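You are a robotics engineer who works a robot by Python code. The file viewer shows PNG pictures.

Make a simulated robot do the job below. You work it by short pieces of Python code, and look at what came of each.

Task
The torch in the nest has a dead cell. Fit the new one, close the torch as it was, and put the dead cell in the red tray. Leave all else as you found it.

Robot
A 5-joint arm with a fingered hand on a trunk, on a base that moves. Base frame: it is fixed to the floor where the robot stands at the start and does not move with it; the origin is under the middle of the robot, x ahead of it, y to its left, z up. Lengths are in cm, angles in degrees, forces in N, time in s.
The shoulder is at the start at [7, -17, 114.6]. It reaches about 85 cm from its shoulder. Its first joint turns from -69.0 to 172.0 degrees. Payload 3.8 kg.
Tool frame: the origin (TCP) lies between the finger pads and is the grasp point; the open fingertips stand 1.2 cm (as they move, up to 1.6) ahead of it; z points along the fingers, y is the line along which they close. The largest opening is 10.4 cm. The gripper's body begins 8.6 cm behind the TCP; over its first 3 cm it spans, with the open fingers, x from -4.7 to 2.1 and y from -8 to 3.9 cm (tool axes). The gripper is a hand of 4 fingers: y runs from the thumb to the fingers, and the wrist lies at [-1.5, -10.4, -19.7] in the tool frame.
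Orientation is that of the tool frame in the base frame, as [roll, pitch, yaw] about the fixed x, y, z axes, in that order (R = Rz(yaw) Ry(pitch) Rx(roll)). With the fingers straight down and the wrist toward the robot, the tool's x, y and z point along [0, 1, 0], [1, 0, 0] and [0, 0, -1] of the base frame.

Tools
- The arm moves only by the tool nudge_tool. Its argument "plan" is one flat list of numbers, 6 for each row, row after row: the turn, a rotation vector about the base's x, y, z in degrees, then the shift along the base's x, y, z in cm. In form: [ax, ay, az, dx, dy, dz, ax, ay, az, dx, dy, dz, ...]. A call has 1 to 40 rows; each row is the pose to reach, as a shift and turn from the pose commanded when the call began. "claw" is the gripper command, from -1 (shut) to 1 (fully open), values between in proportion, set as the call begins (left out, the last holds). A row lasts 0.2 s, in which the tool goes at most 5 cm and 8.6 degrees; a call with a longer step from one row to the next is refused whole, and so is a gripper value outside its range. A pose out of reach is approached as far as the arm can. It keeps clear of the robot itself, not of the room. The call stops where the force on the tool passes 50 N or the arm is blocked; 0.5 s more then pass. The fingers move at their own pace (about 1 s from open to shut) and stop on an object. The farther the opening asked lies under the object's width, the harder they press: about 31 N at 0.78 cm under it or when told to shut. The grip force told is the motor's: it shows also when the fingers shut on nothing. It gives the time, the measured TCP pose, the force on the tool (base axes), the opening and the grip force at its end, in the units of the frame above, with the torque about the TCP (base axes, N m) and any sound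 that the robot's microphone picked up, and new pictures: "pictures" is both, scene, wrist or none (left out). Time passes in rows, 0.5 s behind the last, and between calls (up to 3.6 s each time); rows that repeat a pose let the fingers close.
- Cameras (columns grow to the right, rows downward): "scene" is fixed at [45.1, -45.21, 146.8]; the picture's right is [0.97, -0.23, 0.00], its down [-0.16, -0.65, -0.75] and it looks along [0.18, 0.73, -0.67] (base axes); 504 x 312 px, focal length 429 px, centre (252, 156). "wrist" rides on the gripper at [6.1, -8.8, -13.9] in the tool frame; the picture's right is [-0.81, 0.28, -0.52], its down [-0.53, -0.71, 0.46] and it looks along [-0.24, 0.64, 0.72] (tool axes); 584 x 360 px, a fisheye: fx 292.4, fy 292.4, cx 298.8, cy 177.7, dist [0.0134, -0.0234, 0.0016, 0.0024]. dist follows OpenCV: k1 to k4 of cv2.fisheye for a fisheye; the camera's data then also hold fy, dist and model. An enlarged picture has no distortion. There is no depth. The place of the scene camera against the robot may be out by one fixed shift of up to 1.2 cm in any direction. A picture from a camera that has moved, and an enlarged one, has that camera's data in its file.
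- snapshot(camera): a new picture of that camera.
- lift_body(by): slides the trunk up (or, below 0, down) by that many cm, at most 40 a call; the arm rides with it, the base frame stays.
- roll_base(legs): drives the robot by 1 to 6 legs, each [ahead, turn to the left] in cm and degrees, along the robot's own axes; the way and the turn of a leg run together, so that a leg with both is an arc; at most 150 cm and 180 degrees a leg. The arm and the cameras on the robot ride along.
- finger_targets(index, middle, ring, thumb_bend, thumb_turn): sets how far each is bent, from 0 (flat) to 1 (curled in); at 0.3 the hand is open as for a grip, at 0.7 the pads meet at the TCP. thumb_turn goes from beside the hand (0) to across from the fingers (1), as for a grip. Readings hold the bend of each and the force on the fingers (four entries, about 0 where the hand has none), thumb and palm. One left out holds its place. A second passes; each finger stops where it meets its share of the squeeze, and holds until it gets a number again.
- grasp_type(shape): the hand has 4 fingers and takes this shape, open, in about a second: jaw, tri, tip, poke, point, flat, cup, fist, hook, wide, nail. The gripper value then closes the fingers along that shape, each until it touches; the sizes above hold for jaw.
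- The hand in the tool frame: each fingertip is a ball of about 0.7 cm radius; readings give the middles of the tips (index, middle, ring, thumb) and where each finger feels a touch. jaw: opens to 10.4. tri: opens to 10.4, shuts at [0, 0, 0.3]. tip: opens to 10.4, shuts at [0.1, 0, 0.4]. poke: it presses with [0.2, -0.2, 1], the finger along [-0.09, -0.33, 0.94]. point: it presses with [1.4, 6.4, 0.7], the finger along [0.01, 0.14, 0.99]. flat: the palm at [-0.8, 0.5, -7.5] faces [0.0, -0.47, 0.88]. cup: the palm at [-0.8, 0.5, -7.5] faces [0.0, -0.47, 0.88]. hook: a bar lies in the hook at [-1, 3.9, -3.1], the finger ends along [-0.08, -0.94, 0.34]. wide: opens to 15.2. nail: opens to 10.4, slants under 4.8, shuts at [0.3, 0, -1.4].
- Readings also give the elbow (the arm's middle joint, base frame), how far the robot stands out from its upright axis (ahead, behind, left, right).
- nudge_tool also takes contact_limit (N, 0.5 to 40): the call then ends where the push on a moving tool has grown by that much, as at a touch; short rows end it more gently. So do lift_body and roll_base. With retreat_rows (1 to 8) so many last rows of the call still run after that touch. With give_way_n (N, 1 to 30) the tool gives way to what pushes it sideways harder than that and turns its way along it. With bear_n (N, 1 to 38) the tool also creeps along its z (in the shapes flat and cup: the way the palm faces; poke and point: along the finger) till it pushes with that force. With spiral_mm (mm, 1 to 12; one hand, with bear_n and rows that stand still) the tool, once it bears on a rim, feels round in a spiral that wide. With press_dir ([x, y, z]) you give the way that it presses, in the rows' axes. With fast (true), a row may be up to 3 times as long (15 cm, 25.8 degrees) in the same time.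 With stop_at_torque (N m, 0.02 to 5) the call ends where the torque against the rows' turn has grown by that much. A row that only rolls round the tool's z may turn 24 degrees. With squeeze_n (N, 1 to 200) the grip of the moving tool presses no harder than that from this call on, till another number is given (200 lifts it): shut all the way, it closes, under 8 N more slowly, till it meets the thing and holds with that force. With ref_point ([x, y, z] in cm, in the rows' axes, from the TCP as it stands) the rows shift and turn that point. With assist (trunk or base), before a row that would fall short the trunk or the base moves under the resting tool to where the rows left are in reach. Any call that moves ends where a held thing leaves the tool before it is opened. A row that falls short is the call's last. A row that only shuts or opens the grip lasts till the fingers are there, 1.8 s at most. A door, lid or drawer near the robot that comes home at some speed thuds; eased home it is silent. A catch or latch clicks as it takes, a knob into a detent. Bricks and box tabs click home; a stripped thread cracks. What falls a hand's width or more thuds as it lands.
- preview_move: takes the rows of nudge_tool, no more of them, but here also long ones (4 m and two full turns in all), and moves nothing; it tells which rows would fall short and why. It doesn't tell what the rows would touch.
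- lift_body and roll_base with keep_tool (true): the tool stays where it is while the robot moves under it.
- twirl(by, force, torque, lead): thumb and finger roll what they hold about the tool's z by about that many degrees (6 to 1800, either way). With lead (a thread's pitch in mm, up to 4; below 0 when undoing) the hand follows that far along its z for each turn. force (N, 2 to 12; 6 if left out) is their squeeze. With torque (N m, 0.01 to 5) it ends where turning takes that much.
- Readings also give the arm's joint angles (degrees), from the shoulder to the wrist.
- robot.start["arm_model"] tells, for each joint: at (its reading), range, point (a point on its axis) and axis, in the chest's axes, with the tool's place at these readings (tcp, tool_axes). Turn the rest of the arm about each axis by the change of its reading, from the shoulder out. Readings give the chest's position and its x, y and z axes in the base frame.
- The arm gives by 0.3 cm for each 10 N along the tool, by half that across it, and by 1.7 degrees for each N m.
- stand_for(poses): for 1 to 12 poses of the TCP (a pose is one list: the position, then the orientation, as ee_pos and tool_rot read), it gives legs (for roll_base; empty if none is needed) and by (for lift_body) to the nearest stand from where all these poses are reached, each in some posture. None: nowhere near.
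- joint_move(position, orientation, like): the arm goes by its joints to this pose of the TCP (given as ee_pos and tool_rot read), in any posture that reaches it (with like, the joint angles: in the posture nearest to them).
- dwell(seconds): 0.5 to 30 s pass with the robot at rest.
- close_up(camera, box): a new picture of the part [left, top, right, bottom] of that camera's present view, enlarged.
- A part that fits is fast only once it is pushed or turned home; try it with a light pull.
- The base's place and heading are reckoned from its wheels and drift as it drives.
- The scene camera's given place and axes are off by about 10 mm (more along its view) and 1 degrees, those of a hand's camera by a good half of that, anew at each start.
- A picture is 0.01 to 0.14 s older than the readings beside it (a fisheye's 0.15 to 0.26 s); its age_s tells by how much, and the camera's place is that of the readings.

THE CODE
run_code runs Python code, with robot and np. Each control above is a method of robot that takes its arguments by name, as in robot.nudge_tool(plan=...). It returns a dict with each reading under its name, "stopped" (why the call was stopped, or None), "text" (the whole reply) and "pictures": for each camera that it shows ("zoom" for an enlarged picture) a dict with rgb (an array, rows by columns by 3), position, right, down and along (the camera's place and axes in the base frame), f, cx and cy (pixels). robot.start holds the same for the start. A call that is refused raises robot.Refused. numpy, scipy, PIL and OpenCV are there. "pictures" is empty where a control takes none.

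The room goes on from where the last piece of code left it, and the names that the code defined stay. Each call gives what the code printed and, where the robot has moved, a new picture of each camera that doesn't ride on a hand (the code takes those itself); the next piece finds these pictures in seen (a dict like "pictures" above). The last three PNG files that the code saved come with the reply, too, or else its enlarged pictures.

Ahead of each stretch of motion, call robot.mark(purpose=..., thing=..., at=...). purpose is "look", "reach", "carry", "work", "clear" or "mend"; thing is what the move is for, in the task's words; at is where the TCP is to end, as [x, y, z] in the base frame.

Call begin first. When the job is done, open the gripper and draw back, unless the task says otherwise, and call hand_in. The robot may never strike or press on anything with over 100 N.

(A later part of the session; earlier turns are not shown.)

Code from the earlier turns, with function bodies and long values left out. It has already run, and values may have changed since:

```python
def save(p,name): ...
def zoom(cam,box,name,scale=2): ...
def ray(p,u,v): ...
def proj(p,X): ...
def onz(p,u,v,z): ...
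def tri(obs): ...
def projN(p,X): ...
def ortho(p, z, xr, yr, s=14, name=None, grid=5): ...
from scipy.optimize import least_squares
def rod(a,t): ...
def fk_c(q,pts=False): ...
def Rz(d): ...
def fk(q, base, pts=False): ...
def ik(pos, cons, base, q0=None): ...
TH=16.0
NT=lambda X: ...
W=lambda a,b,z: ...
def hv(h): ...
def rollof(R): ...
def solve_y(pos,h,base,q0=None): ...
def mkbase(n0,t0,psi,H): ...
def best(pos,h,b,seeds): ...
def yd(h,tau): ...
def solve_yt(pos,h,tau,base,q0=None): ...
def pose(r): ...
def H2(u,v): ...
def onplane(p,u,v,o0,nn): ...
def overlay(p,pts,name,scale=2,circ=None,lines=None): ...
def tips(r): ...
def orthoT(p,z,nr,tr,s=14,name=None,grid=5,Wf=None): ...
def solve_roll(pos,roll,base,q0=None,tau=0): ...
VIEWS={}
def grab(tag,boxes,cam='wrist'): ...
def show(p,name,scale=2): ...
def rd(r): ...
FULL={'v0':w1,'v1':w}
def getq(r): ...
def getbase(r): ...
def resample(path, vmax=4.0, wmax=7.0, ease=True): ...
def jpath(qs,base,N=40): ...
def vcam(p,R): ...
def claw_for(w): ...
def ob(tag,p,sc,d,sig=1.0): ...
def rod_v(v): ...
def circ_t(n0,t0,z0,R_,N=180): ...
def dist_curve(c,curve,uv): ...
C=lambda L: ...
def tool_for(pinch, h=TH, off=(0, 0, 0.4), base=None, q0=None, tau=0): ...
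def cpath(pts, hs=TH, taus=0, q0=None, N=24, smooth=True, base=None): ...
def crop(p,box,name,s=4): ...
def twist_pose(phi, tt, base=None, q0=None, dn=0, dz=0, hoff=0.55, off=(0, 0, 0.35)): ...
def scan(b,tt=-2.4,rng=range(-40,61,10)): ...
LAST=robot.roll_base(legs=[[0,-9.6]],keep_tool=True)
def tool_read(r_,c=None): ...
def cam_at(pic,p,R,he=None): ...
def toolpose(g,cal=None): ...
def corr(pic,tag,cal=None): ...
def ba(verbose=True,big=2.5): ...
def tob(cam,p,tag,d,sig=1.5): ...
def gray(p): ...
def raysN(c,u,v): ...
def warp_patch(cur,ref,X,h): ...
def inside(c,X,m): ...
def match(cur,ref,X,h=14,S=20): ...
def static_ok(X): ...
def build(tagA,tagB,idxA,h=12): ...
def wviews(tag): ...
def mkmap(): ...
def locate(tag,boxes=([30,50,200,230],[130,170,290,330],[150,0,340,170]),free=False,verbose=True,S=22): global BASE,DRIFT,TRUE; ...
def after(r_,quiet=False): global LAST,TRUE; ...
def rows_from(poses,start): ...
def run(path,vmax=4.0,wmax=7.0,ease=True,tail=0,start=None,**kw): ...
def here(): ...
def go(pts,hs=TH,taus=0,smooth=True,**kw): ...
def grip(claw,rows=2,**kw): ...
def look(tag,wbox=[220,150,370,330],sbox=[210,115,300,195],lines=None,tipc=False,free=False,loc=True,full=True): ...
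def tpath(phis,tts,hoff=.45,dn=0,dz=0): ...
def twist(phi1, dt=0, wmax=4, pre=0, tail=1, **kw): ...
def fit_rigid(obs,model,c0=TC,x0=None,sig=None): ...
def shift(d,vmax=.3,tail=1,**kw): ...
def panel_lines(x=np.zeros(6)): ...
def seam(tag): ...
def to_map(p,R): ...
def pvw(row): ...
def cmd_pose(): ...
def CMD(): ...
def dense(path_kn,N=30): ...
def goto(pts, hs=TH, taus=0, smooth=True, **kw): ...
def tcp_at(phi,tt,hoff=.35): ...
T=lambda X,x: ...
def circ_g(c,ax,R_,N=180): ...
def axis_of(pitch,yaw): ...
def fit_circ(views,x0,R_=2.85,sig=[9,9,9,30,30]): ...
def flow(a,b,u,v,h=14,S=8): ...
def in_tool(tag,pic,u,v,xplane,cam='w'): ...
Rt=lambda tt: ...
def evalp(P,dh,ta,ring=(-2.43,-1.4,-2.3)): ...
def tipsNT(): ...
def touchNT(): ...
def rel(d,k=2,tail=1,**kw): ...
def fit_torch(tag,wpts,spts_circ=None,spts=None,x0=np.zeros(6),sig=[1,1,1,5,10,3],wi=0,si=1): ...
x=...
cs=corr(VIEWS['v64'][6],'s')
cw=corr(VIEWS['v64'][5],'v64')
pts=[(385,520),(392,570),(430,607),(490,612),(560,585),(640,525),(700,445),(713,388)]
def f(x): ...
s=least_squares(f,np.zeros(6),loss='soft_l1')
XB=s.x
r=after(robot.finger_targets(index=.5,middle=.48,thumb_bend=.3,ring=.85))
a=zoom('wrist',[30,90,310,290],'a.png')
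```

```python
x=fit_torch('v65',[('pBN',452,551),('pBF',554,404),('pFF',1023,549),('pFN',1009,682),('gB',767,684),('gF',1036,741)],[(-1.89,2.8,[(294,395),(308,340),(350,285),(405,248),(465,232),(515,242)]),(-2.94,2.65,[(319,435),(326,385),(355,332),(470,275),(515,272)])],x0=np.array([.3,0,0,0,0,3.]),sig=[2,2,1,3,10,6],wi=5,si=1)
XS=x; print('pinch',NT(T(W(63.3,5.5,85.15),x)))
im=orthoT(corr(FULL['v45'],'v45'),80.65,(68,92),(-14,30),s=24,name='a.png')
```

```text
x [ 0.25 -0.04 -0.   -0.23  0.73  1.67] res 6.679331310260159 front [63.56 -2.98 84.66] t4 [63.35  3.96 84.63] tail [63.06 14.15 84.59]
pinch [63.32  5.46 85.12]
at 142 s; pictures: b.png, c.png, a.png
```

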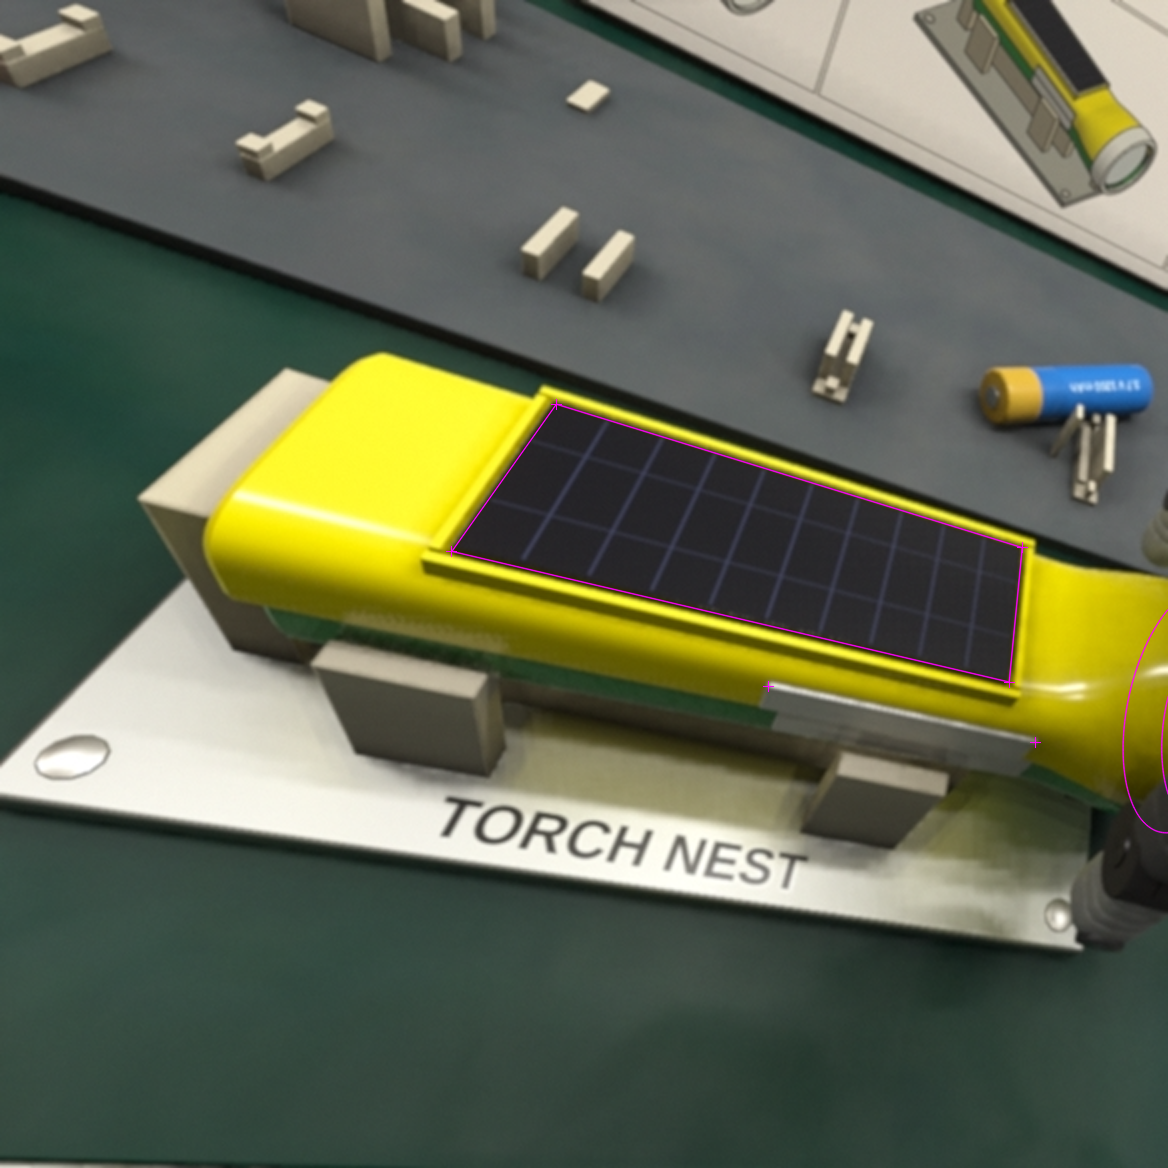

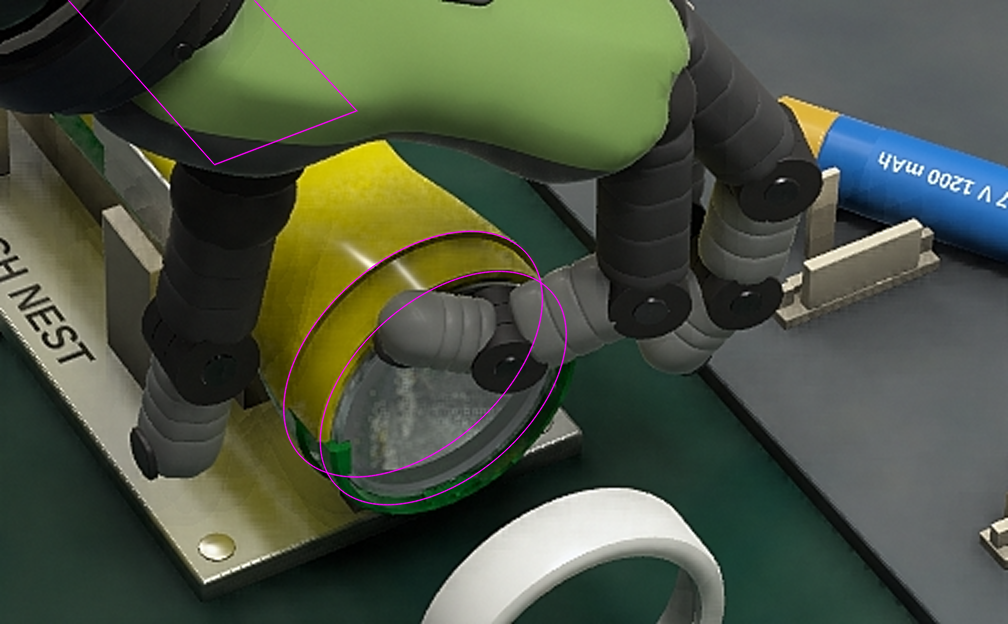

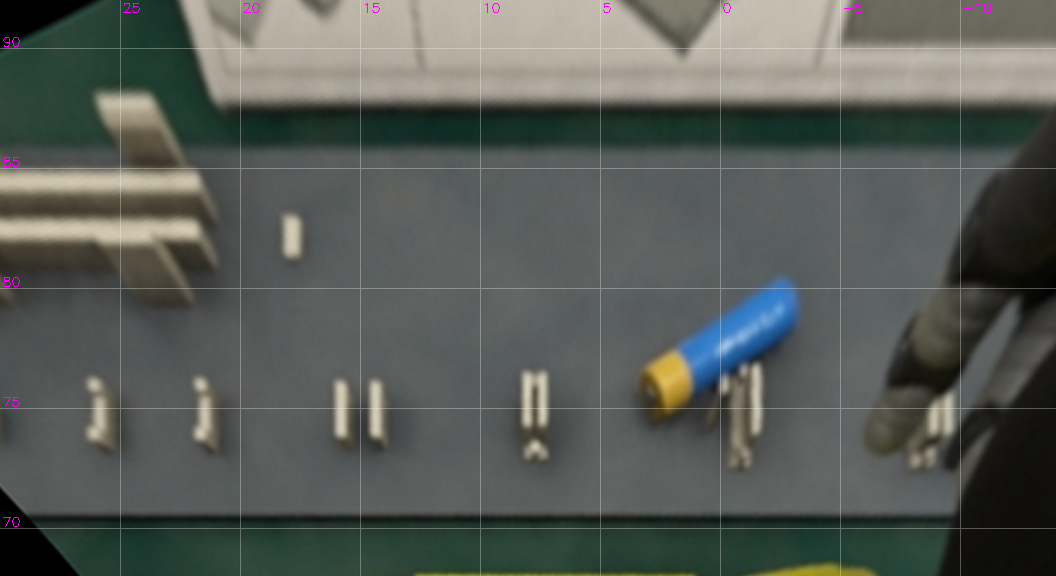

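```python
q,P,R_,e=tool_for(W(63.32,5.4,85.42),h=TH+1.7,off=(0,0,.35),q0=getq(LAST)); print(NT(P),rollof(R_))
robot.mark(purpose='reach',thing='torch top shell',at=[float(x) for x in P])
r=go([W(65.0,-2.0,84.9),W(64.8,-1.9,86.8),W(64.4,-1.0,88.6)],hs=[TH-14,TH-13.5,TH-11],taus=[-6,-5,-3.5],vmax=1.3,ease=False)
r=go([W(63.7,2.3,89.0),P+W(0,-.15,2.0),P],hs=[TH-4,TH+1.7,TH+1.7],taus=[-1,0,0],vmax=1.2,tail=1,claw=claw_for(6.0))
print(r['bend'],r['fingertips'])
look('v66',sbox=[200,120,300,215],tipc=False,full=True); tipsNT()
```

```text
[63.32  5.41 85.77] -1.5890493824292686
t 143.1 stopped: None | map [64.37 -0.93 88.75] yaw -11.2 roll 0.4 tilt -3.6
  F [-0.88 -0.16  0.7 ] tq [-0.   -0.01 -0.06] w 7.7 ff [0.0, 0.0, 0.0, 0.1, 0.0, 0.0] q [ -7.    9.6 110.4 -63.6  15.4] H 137.83 tips [0.62, 3.35, 0.32] [-0.64, -5.8, 0.08]
  aim [64.4 -1.  88.6] roll 0.3
t 145.5 stopped: None | map [63.39  5.41 85.68] yaw 1.9 roll -1.8 tilt 0.2
  F [ 0.01 -0.32 -0.1 ] tq [-0.04 -0.01 -0.01] w 5.9 ff [0.1, 0.0, 0.0, 0.0, 0.1, 0.0] q [ -6.7  -0.1 106.2 -62.7  -3.2] H 137.83 tips [0.01, 3.7, 0.41] [0.0, -3.83, 0.33]
  aim [63.32  5.41 85.77] roll -1.6
[0.46, 0.93, 0.95, 0.48, 1.0] [[0.01, 3.7, 0.41], [-0.83, -0.42, -4.71], [-2.5, -0.72, -5.67], [0.0, -3.83, 0.33]]
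locate v66 n 41 inl 39 med 0.33 corr [ 0.    0.06 -0.02] [-0.03  0.01  0.  ] -> NT [63.36  5.48 85.65] yaw 1.95 roll -1.87 tilt 0.24
index [67.06  5.6  85.22] r 3.85 ang 81.6
middle [62.98  4.79 90.38] r 5.73 ang -2.7
ring [62.74  3.14 91.4 ] r 6.76 ang -4.3
thumb [59.53  5.34 85.33] r 3.78 ang -79.7
at 145 s; pictures: scene, a.png, b.png, c.png
```

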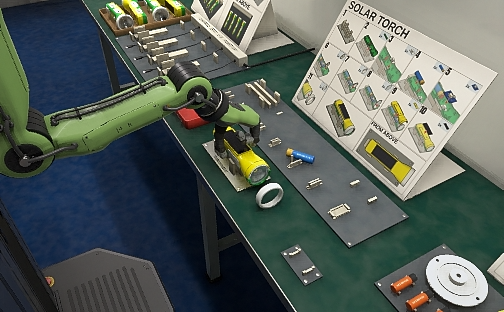

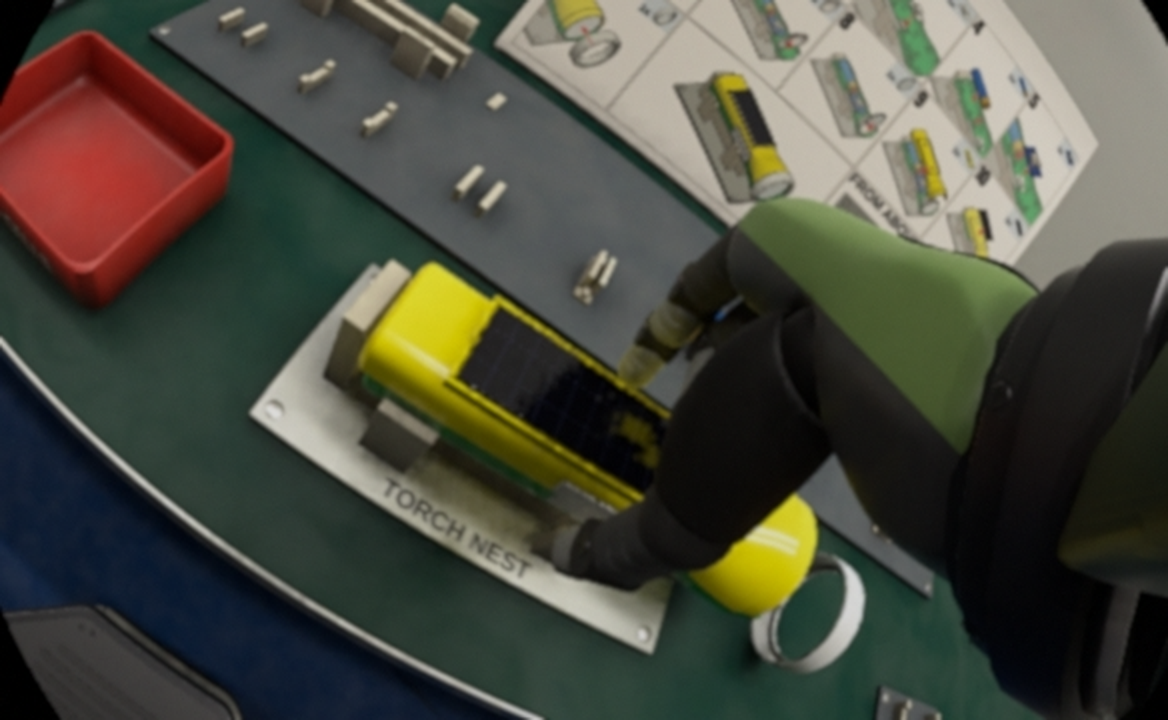

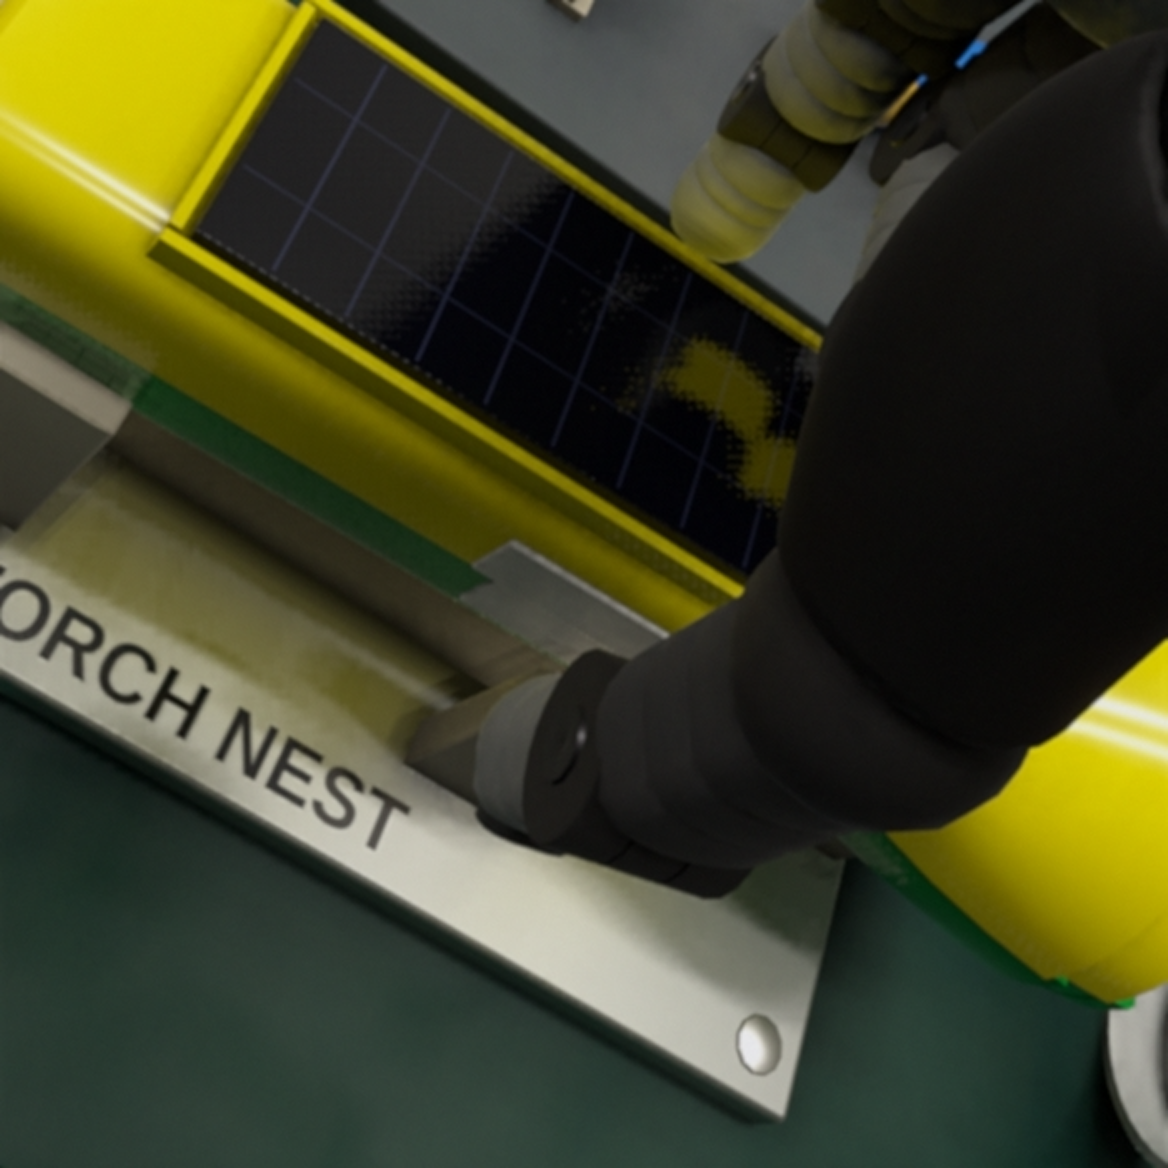

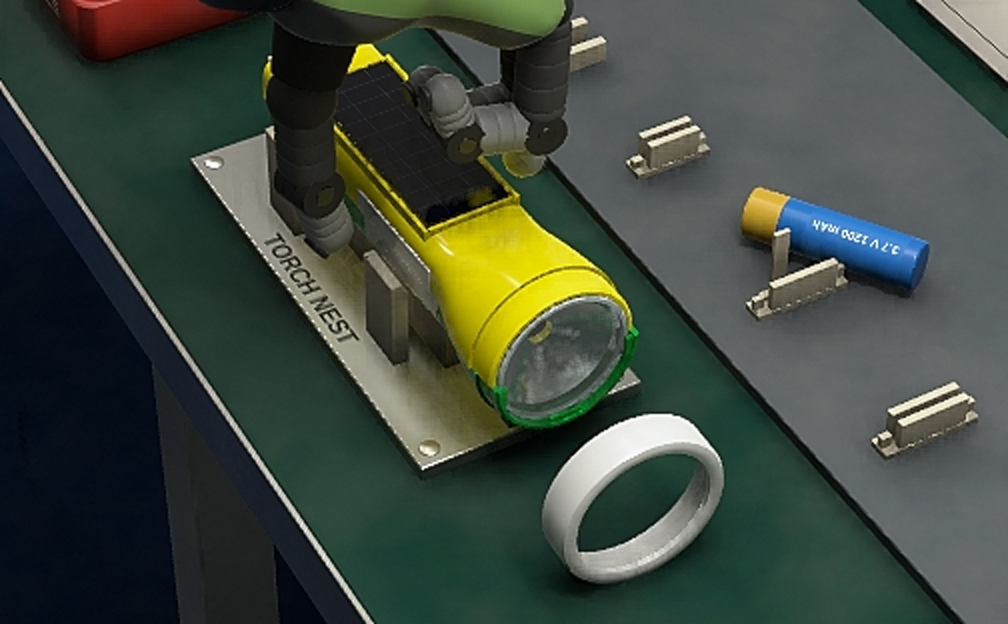

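```python
import inspect
look('v67',tipc=True)
s=robot.snapshot(camera='scene')['pictures']['scene']
show(s,'c.png')
tipsNT()
```

```text
locate v67 n 41 inl 39 med 0.33 corr [ 0.    0.06 -0.02] [-0.03  0.01  0.  ] -> NT [63.36  5.48 85.65] yaw 1.95 roll -1.87 tilt 0.24
index [67.06  5.6  85.22] r 3.85 ang 81.6
middle [62.98  4.79 90.38] r 5.73 ang -2.7
ring [62.74  3.14 91.4 ] r 6.76 ang -4.3
thumb [59.53  5.34 85.33] r 3.78 ang -79.7
at 145 s; pictures: a.png, b.png, c.png
```

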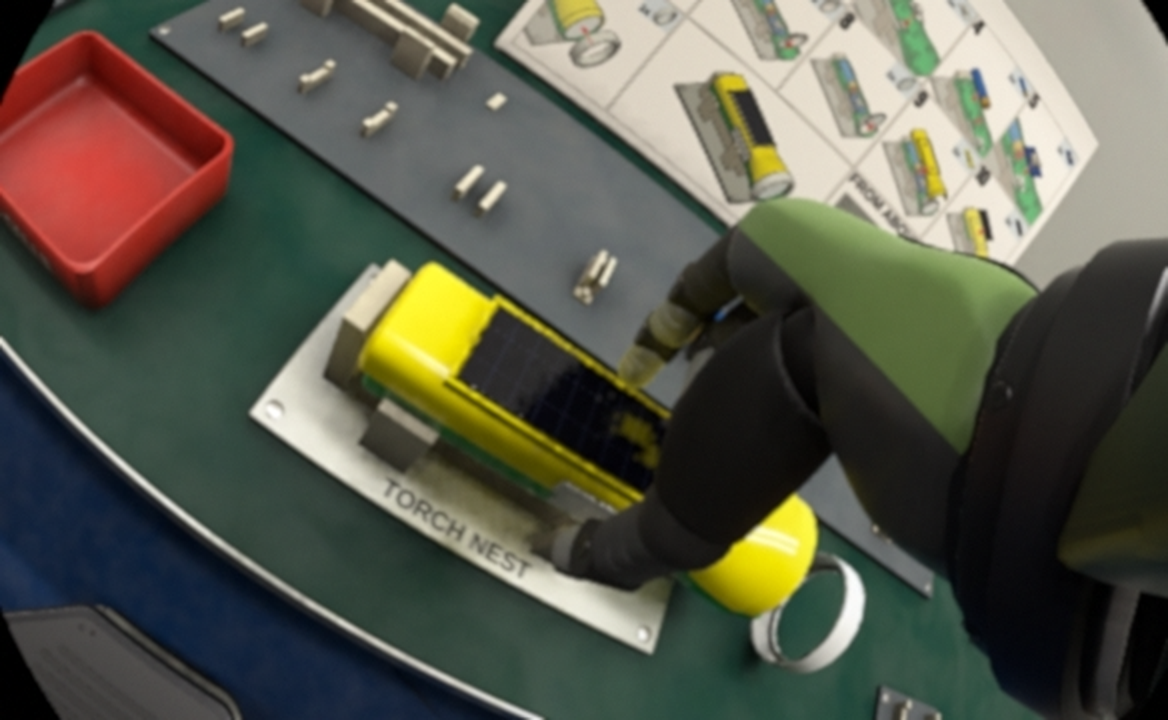

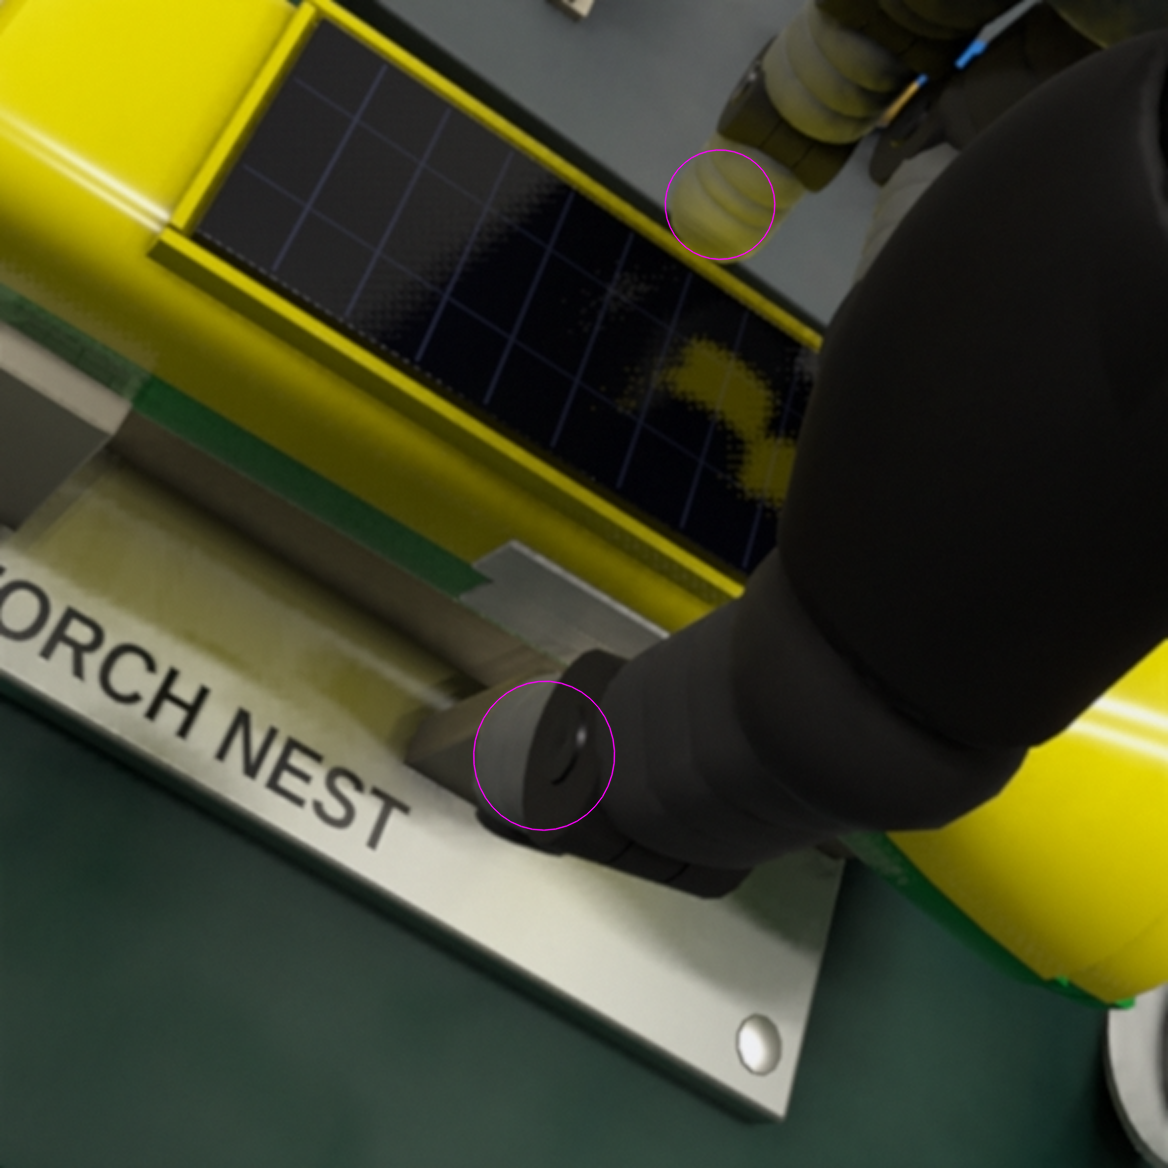

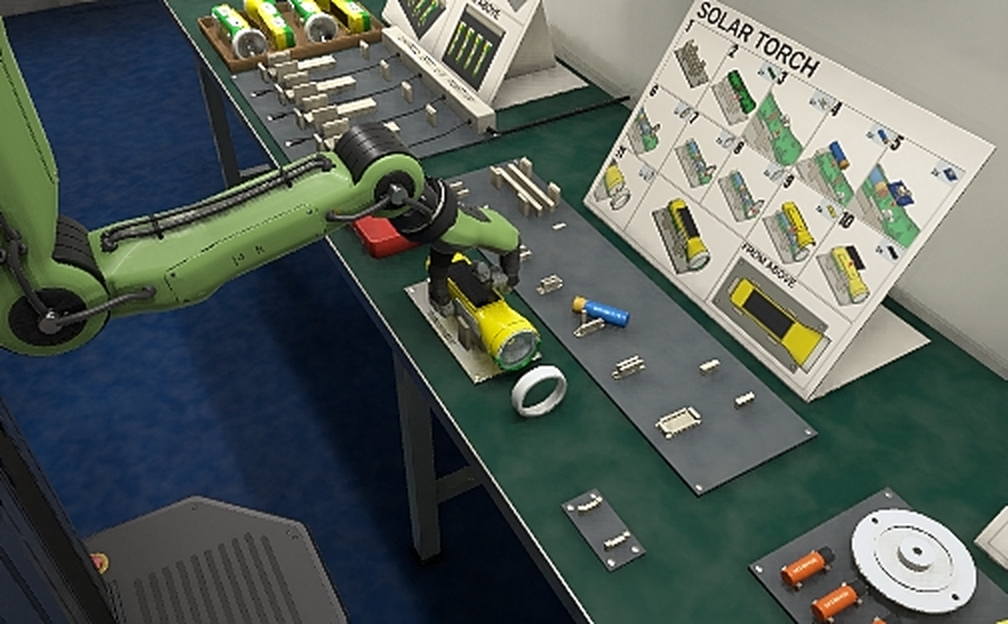

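```python
robot.mark(purpose='reach',thing='top shell of the torch',at=[float(x) for x in np.array(LAST['ee_pos'])+[0,0,.1]])
r=rel(W(0.0,0,0.1)-W(0,0,0),k=2,tail=4,claw=-1,squeeze_n=7)
tipsNT(); touchNT()
look('v68',tipc=True)
```

```text
t 148.0 stopped: None | map [63.38  5.39 85.75] yaw 1.9 roll -1.9 tilt 0.2
  F [1.68 0.04 0.4 ] tq [-0.    0.02 -0.02] w 3.58 ff [6.7, 0.0, 0.0, 0.0, 6.3, 0.0] q [ -6.7   0.  106.3 -62.8  -3.2] H 137.83 tips [-0.06, 2.26, 0.37] [0.01, -2.65, 0.29]
  > mean force: [0.37, 0.18, 0.38]
  > touch: [[0.03, 1.91, 0.49], -, -, [0.06, -2.1, 0.36]]
index [65.64  5.39 85.37] r 2.49 ang 73.5
middle [63.07  4.69 91.55] r 6.90 ang -1.5
ring [62.97  3.15 92.26] r 7.61 ang -2.1
thumb [60.73  5.3  85.47] r 2.64 ang -72.3
touch index [65.29  5.47 85.25] r 2.12 ang 73.9
touch thumb [61.28  5.37 85.39] r 2.10 ang -69.6
locate v68 n 42 inl 40 med 0.36 corr [0.01 0.03 0.01] [-0.04  0.02  0.02] -> NT [63.37  5.44 85.72] yaw 1.93 roll -1.89 tilt 0.22
at 148 s; pictures: scene, a.png, b.png, c.png
```

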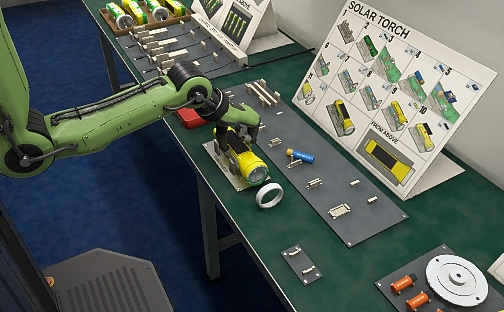

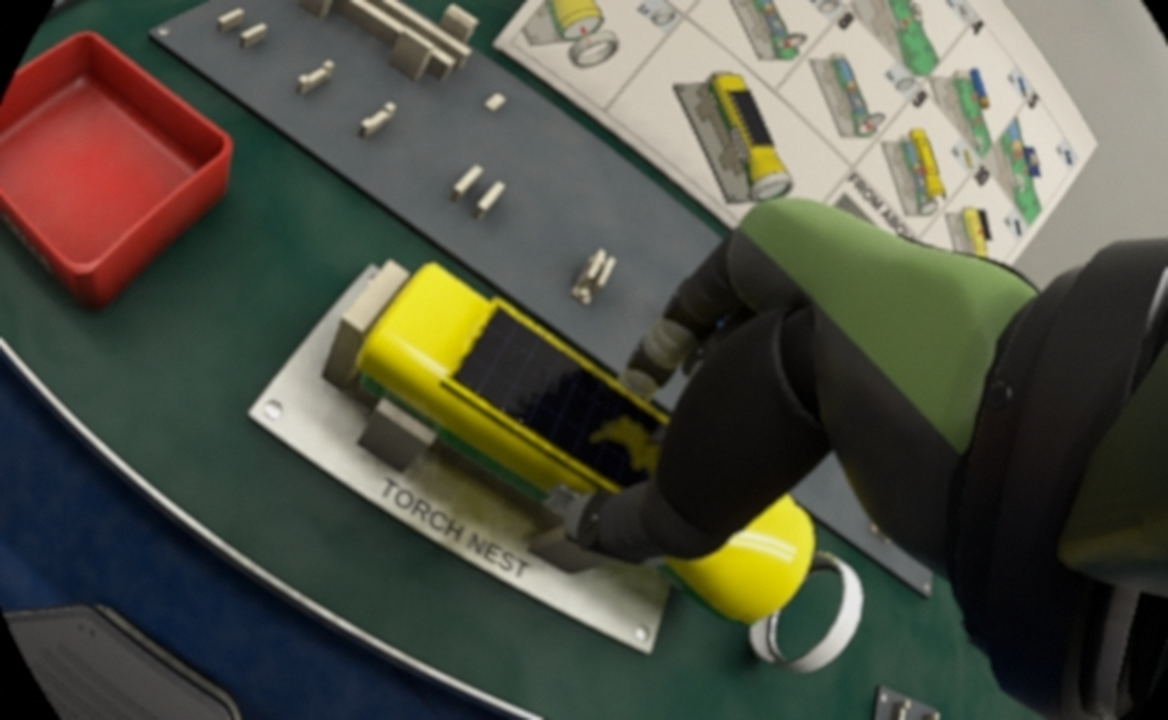

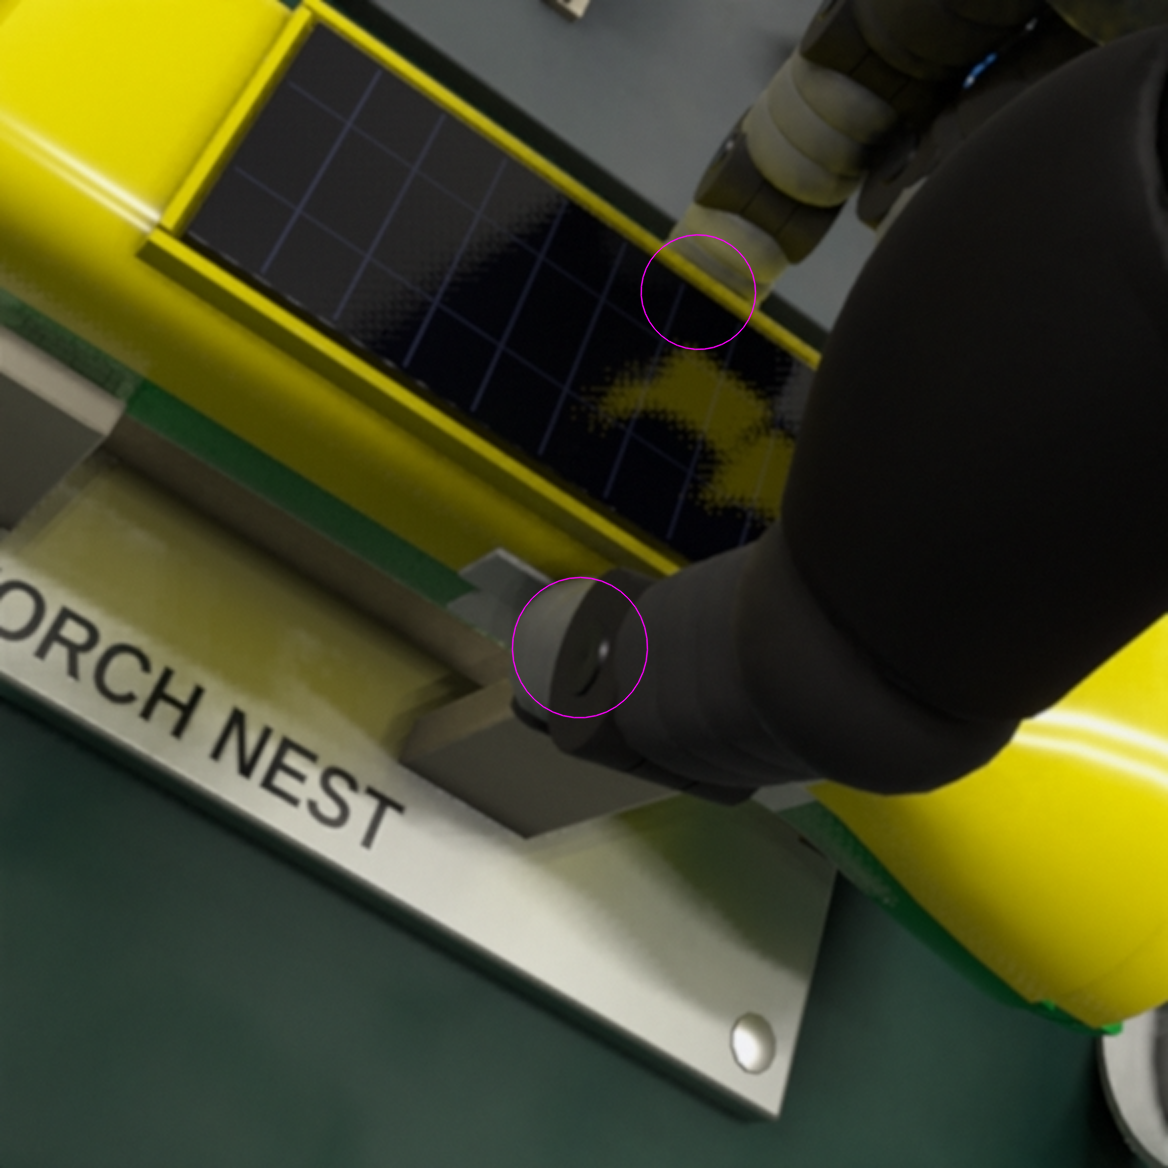

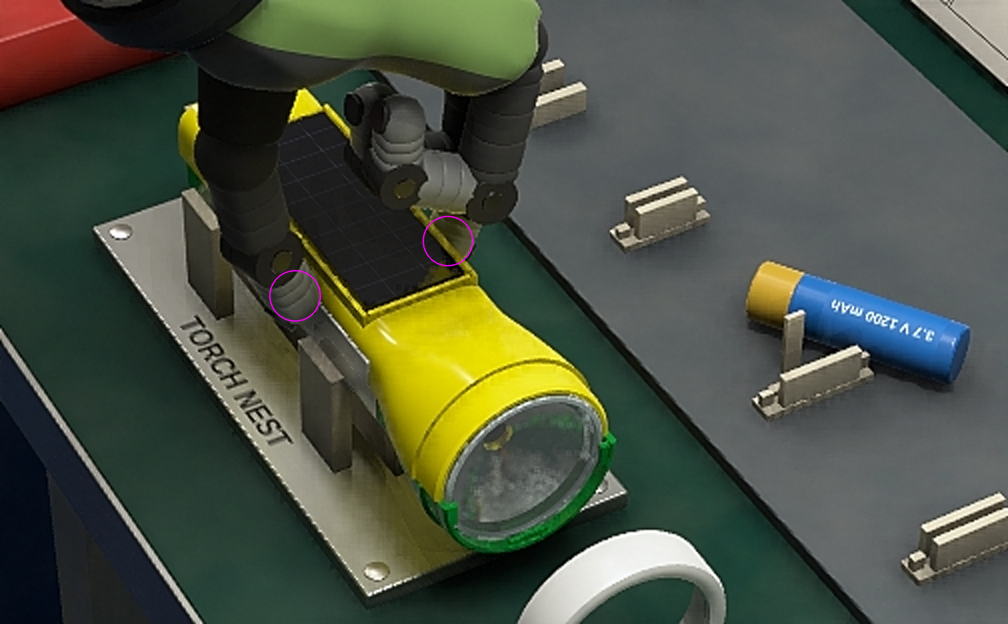

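```python
robot.mark(purpose='carry',thing='top shell of the torch',at=[float(x) for x in W(82,11,82)])
r=rel(np.array([0,0,1.6]),k=4,tail=1,contact_limit=8)
tipsNT(); touchNT()
look('v69',tipc=False)
```

```text
t 149.3 stopped: None | map [63.23  5.42 87.38] yaw 1.9 roll -1.9 tilt 0.2
  F [-0.19 -0.67 -0.3 ] tq [-0.02  0.02 -0.01] w 3.58 ff [6.3, 0.0, 0.0, 0.0, 6.4, 0.1] q [ -6.6   0.  109.6 -66.2  -3.2] H 137.83 tips [-0.06, 2.26, 0.37] [0.01, -2.65, 0.29]
  > touch: [[-0.03, 1.95, 0.37], -, -, [-0.1, -2.14, 0.24]]
index [65.49  5.42 87.01] r 3.24 ang 43.7
middle [62.95  4.72 93.28] r 8.62 ang -2.0
ring [62.85  3.09 94.11] r 9.46 ang -2.4
thumb [60.58  5.33 87.1 ] r 3.62 ang -47.6
touch index [65.18  5.44 87.01] r 3.04 ang 39.4
touch thumb [61.09  5.24 87.15] r 3.30 ang -40.9
locate v69 n 45 inl 41 med 0.50 corr [ 0.05 -0.02 -0.02] [-0.03  0.06 -0.03] -> NT [63.25  5.41 87.36] yaw 1.90 roll -1.88 tilt 0.26
at 149 s; pictures: scene, a.png, b.png, c.png
```

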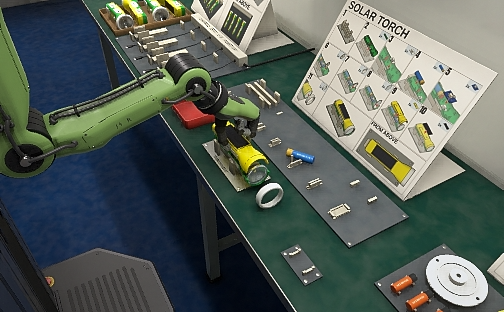

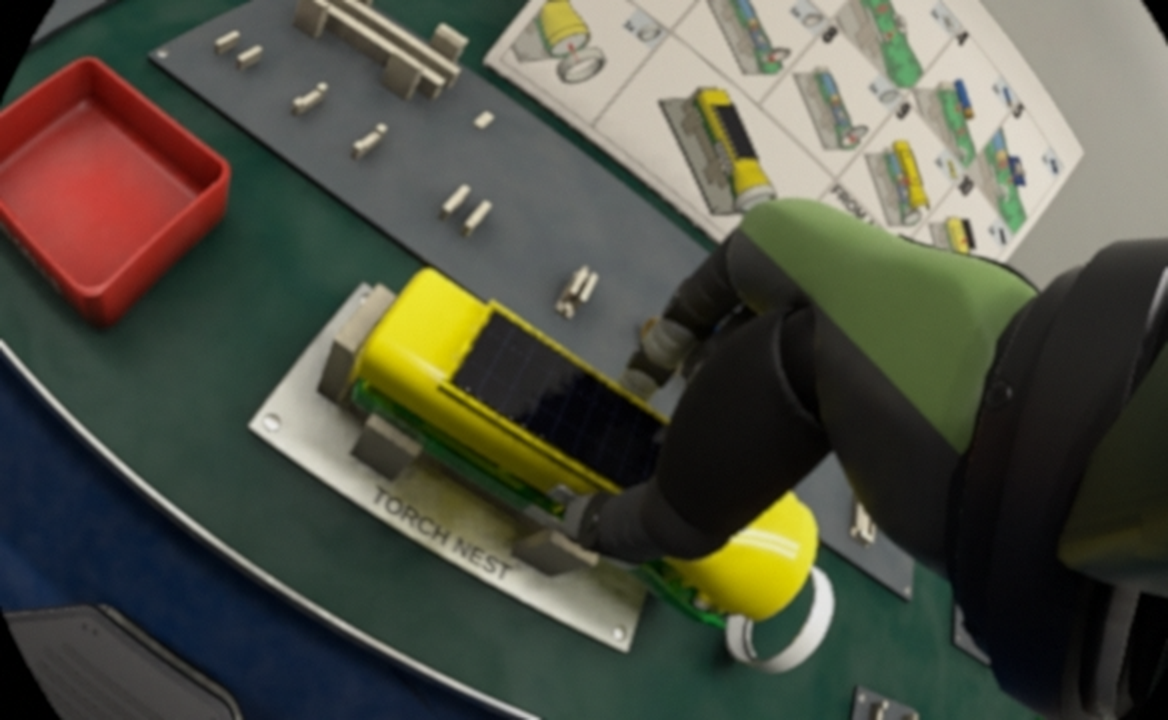

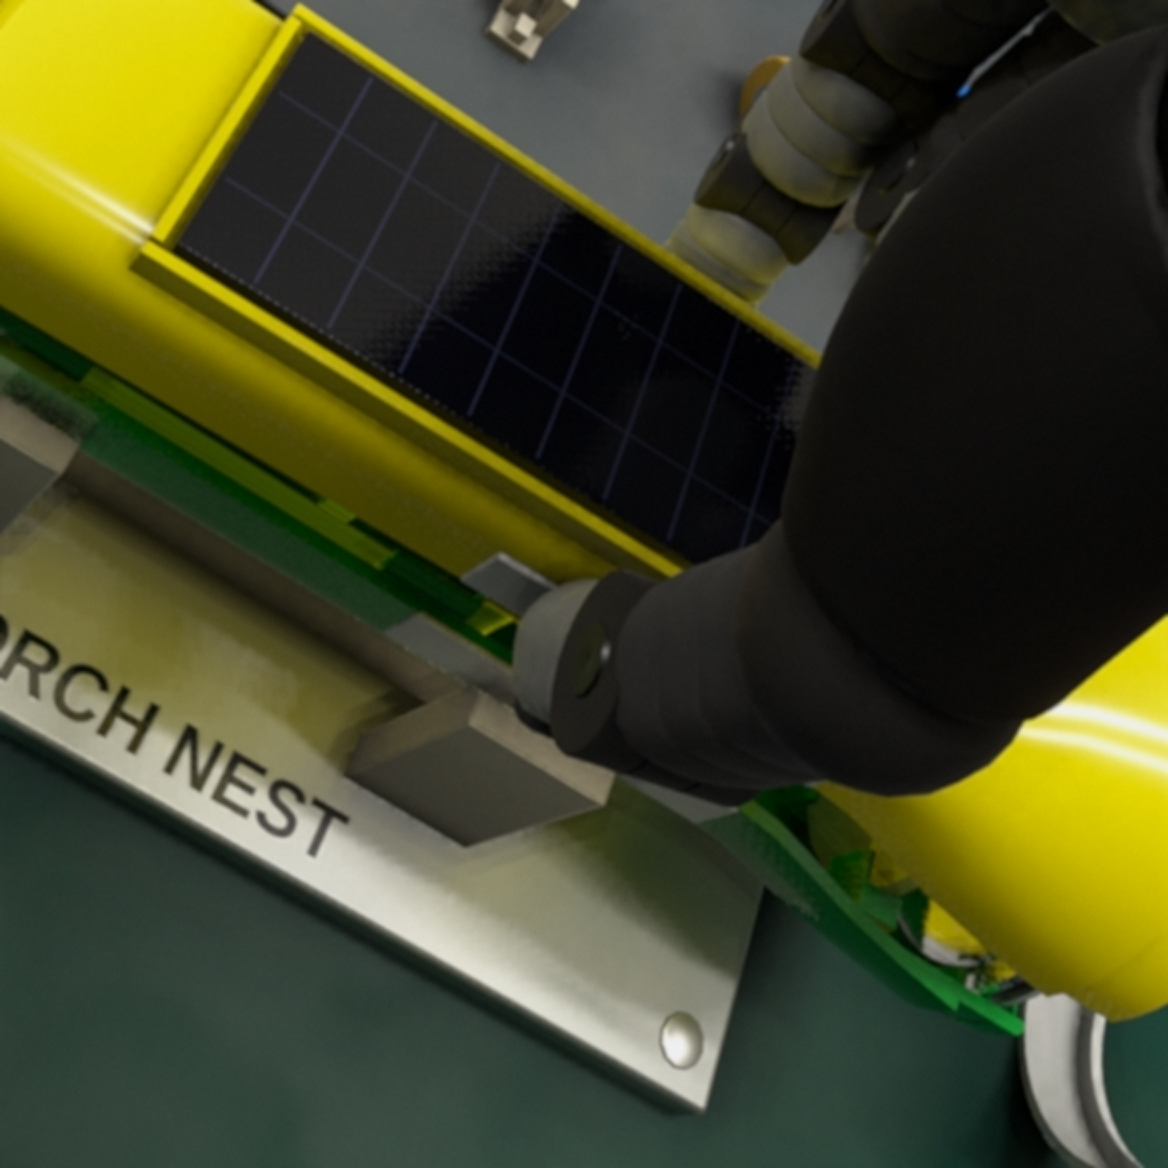

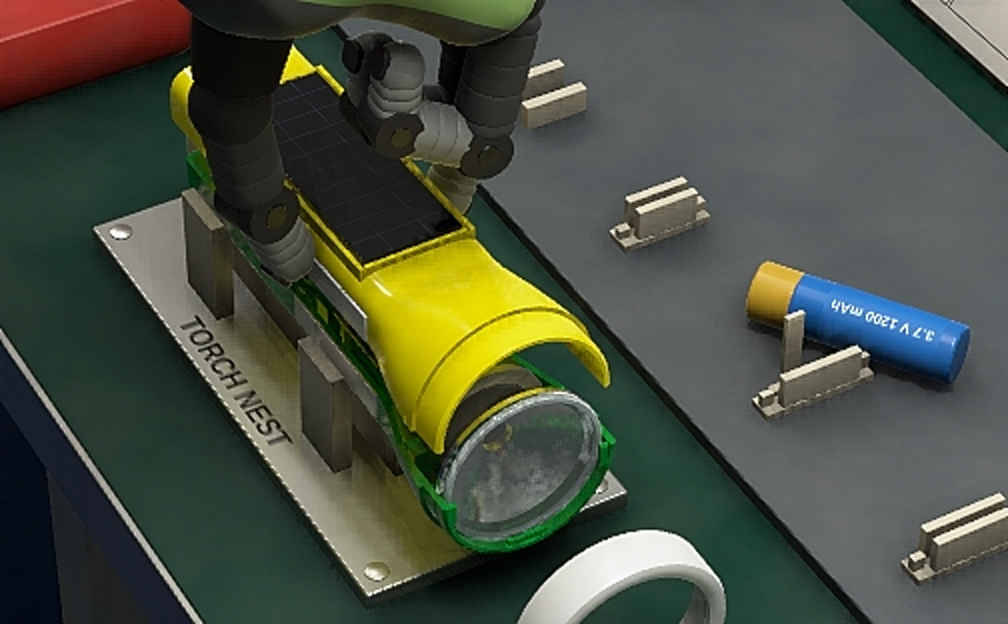

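```python
r=go([W(63.3,5.4,89.6),W(66.5,6.4,90.6),W(78.5,10.1,88.0),W(82,11,86.0),W(82,11,83.6)],hs=[TH+1.9,TH+1.6,TH+.3,TH,TH],vmax=2.2,tail=1)
tipsNT(); touchNT()
look('v70',sbox=[255,95,345,175])
```

```text
t 152.5 stopped: None | map [82.13 11.06 83.8 ] yaw -0.1 roll 5.0 tilt -0.0
  F [ 0.16 -0.15 -0.7 ] tq [ 0.01 -0.01  0.03] w 3.58 ff [6.2, 0.0, 0.0, 0.0, 6.2, 0.0] q [ 27.2  -4.3  57.  -47.1   1.8] H 137.84 tips [-0.06, 2.26, 0.37] [0.01, -2.65, 0.29]
  > touch: [[-0.03, 1.86, 0.36], -, -, [0.07, -2.13, 0.35]]
  aim [82.  11.  83.6] roll 4.9
index [84.39 11.03 83.43] r 21.18 ang 93.3
middle [81.8   9.68 89.57] r 19.18 ang 75.2
ring [81.64  7.97 90.21] r 19.21 ang 73.2
thumb [79.48 11.1  83.51] r 16.27 ang 94.1
touch index [83.99 11.06 83.44] r 20.78 ang 93.4
touch thumb [80.   11.17 83.46] r 16.79 ang 94.1
locate v70 n 16 inl 13 med 1.55 corr [-0.08  0.1  -0.11] [0.01 0.   0.12] -> NT [82.06 11.17 83.64] yaw -0.00 roll 4.96 tilt -0.09
at 153 s; pictures: scene, a.png, b.png, c.png
```

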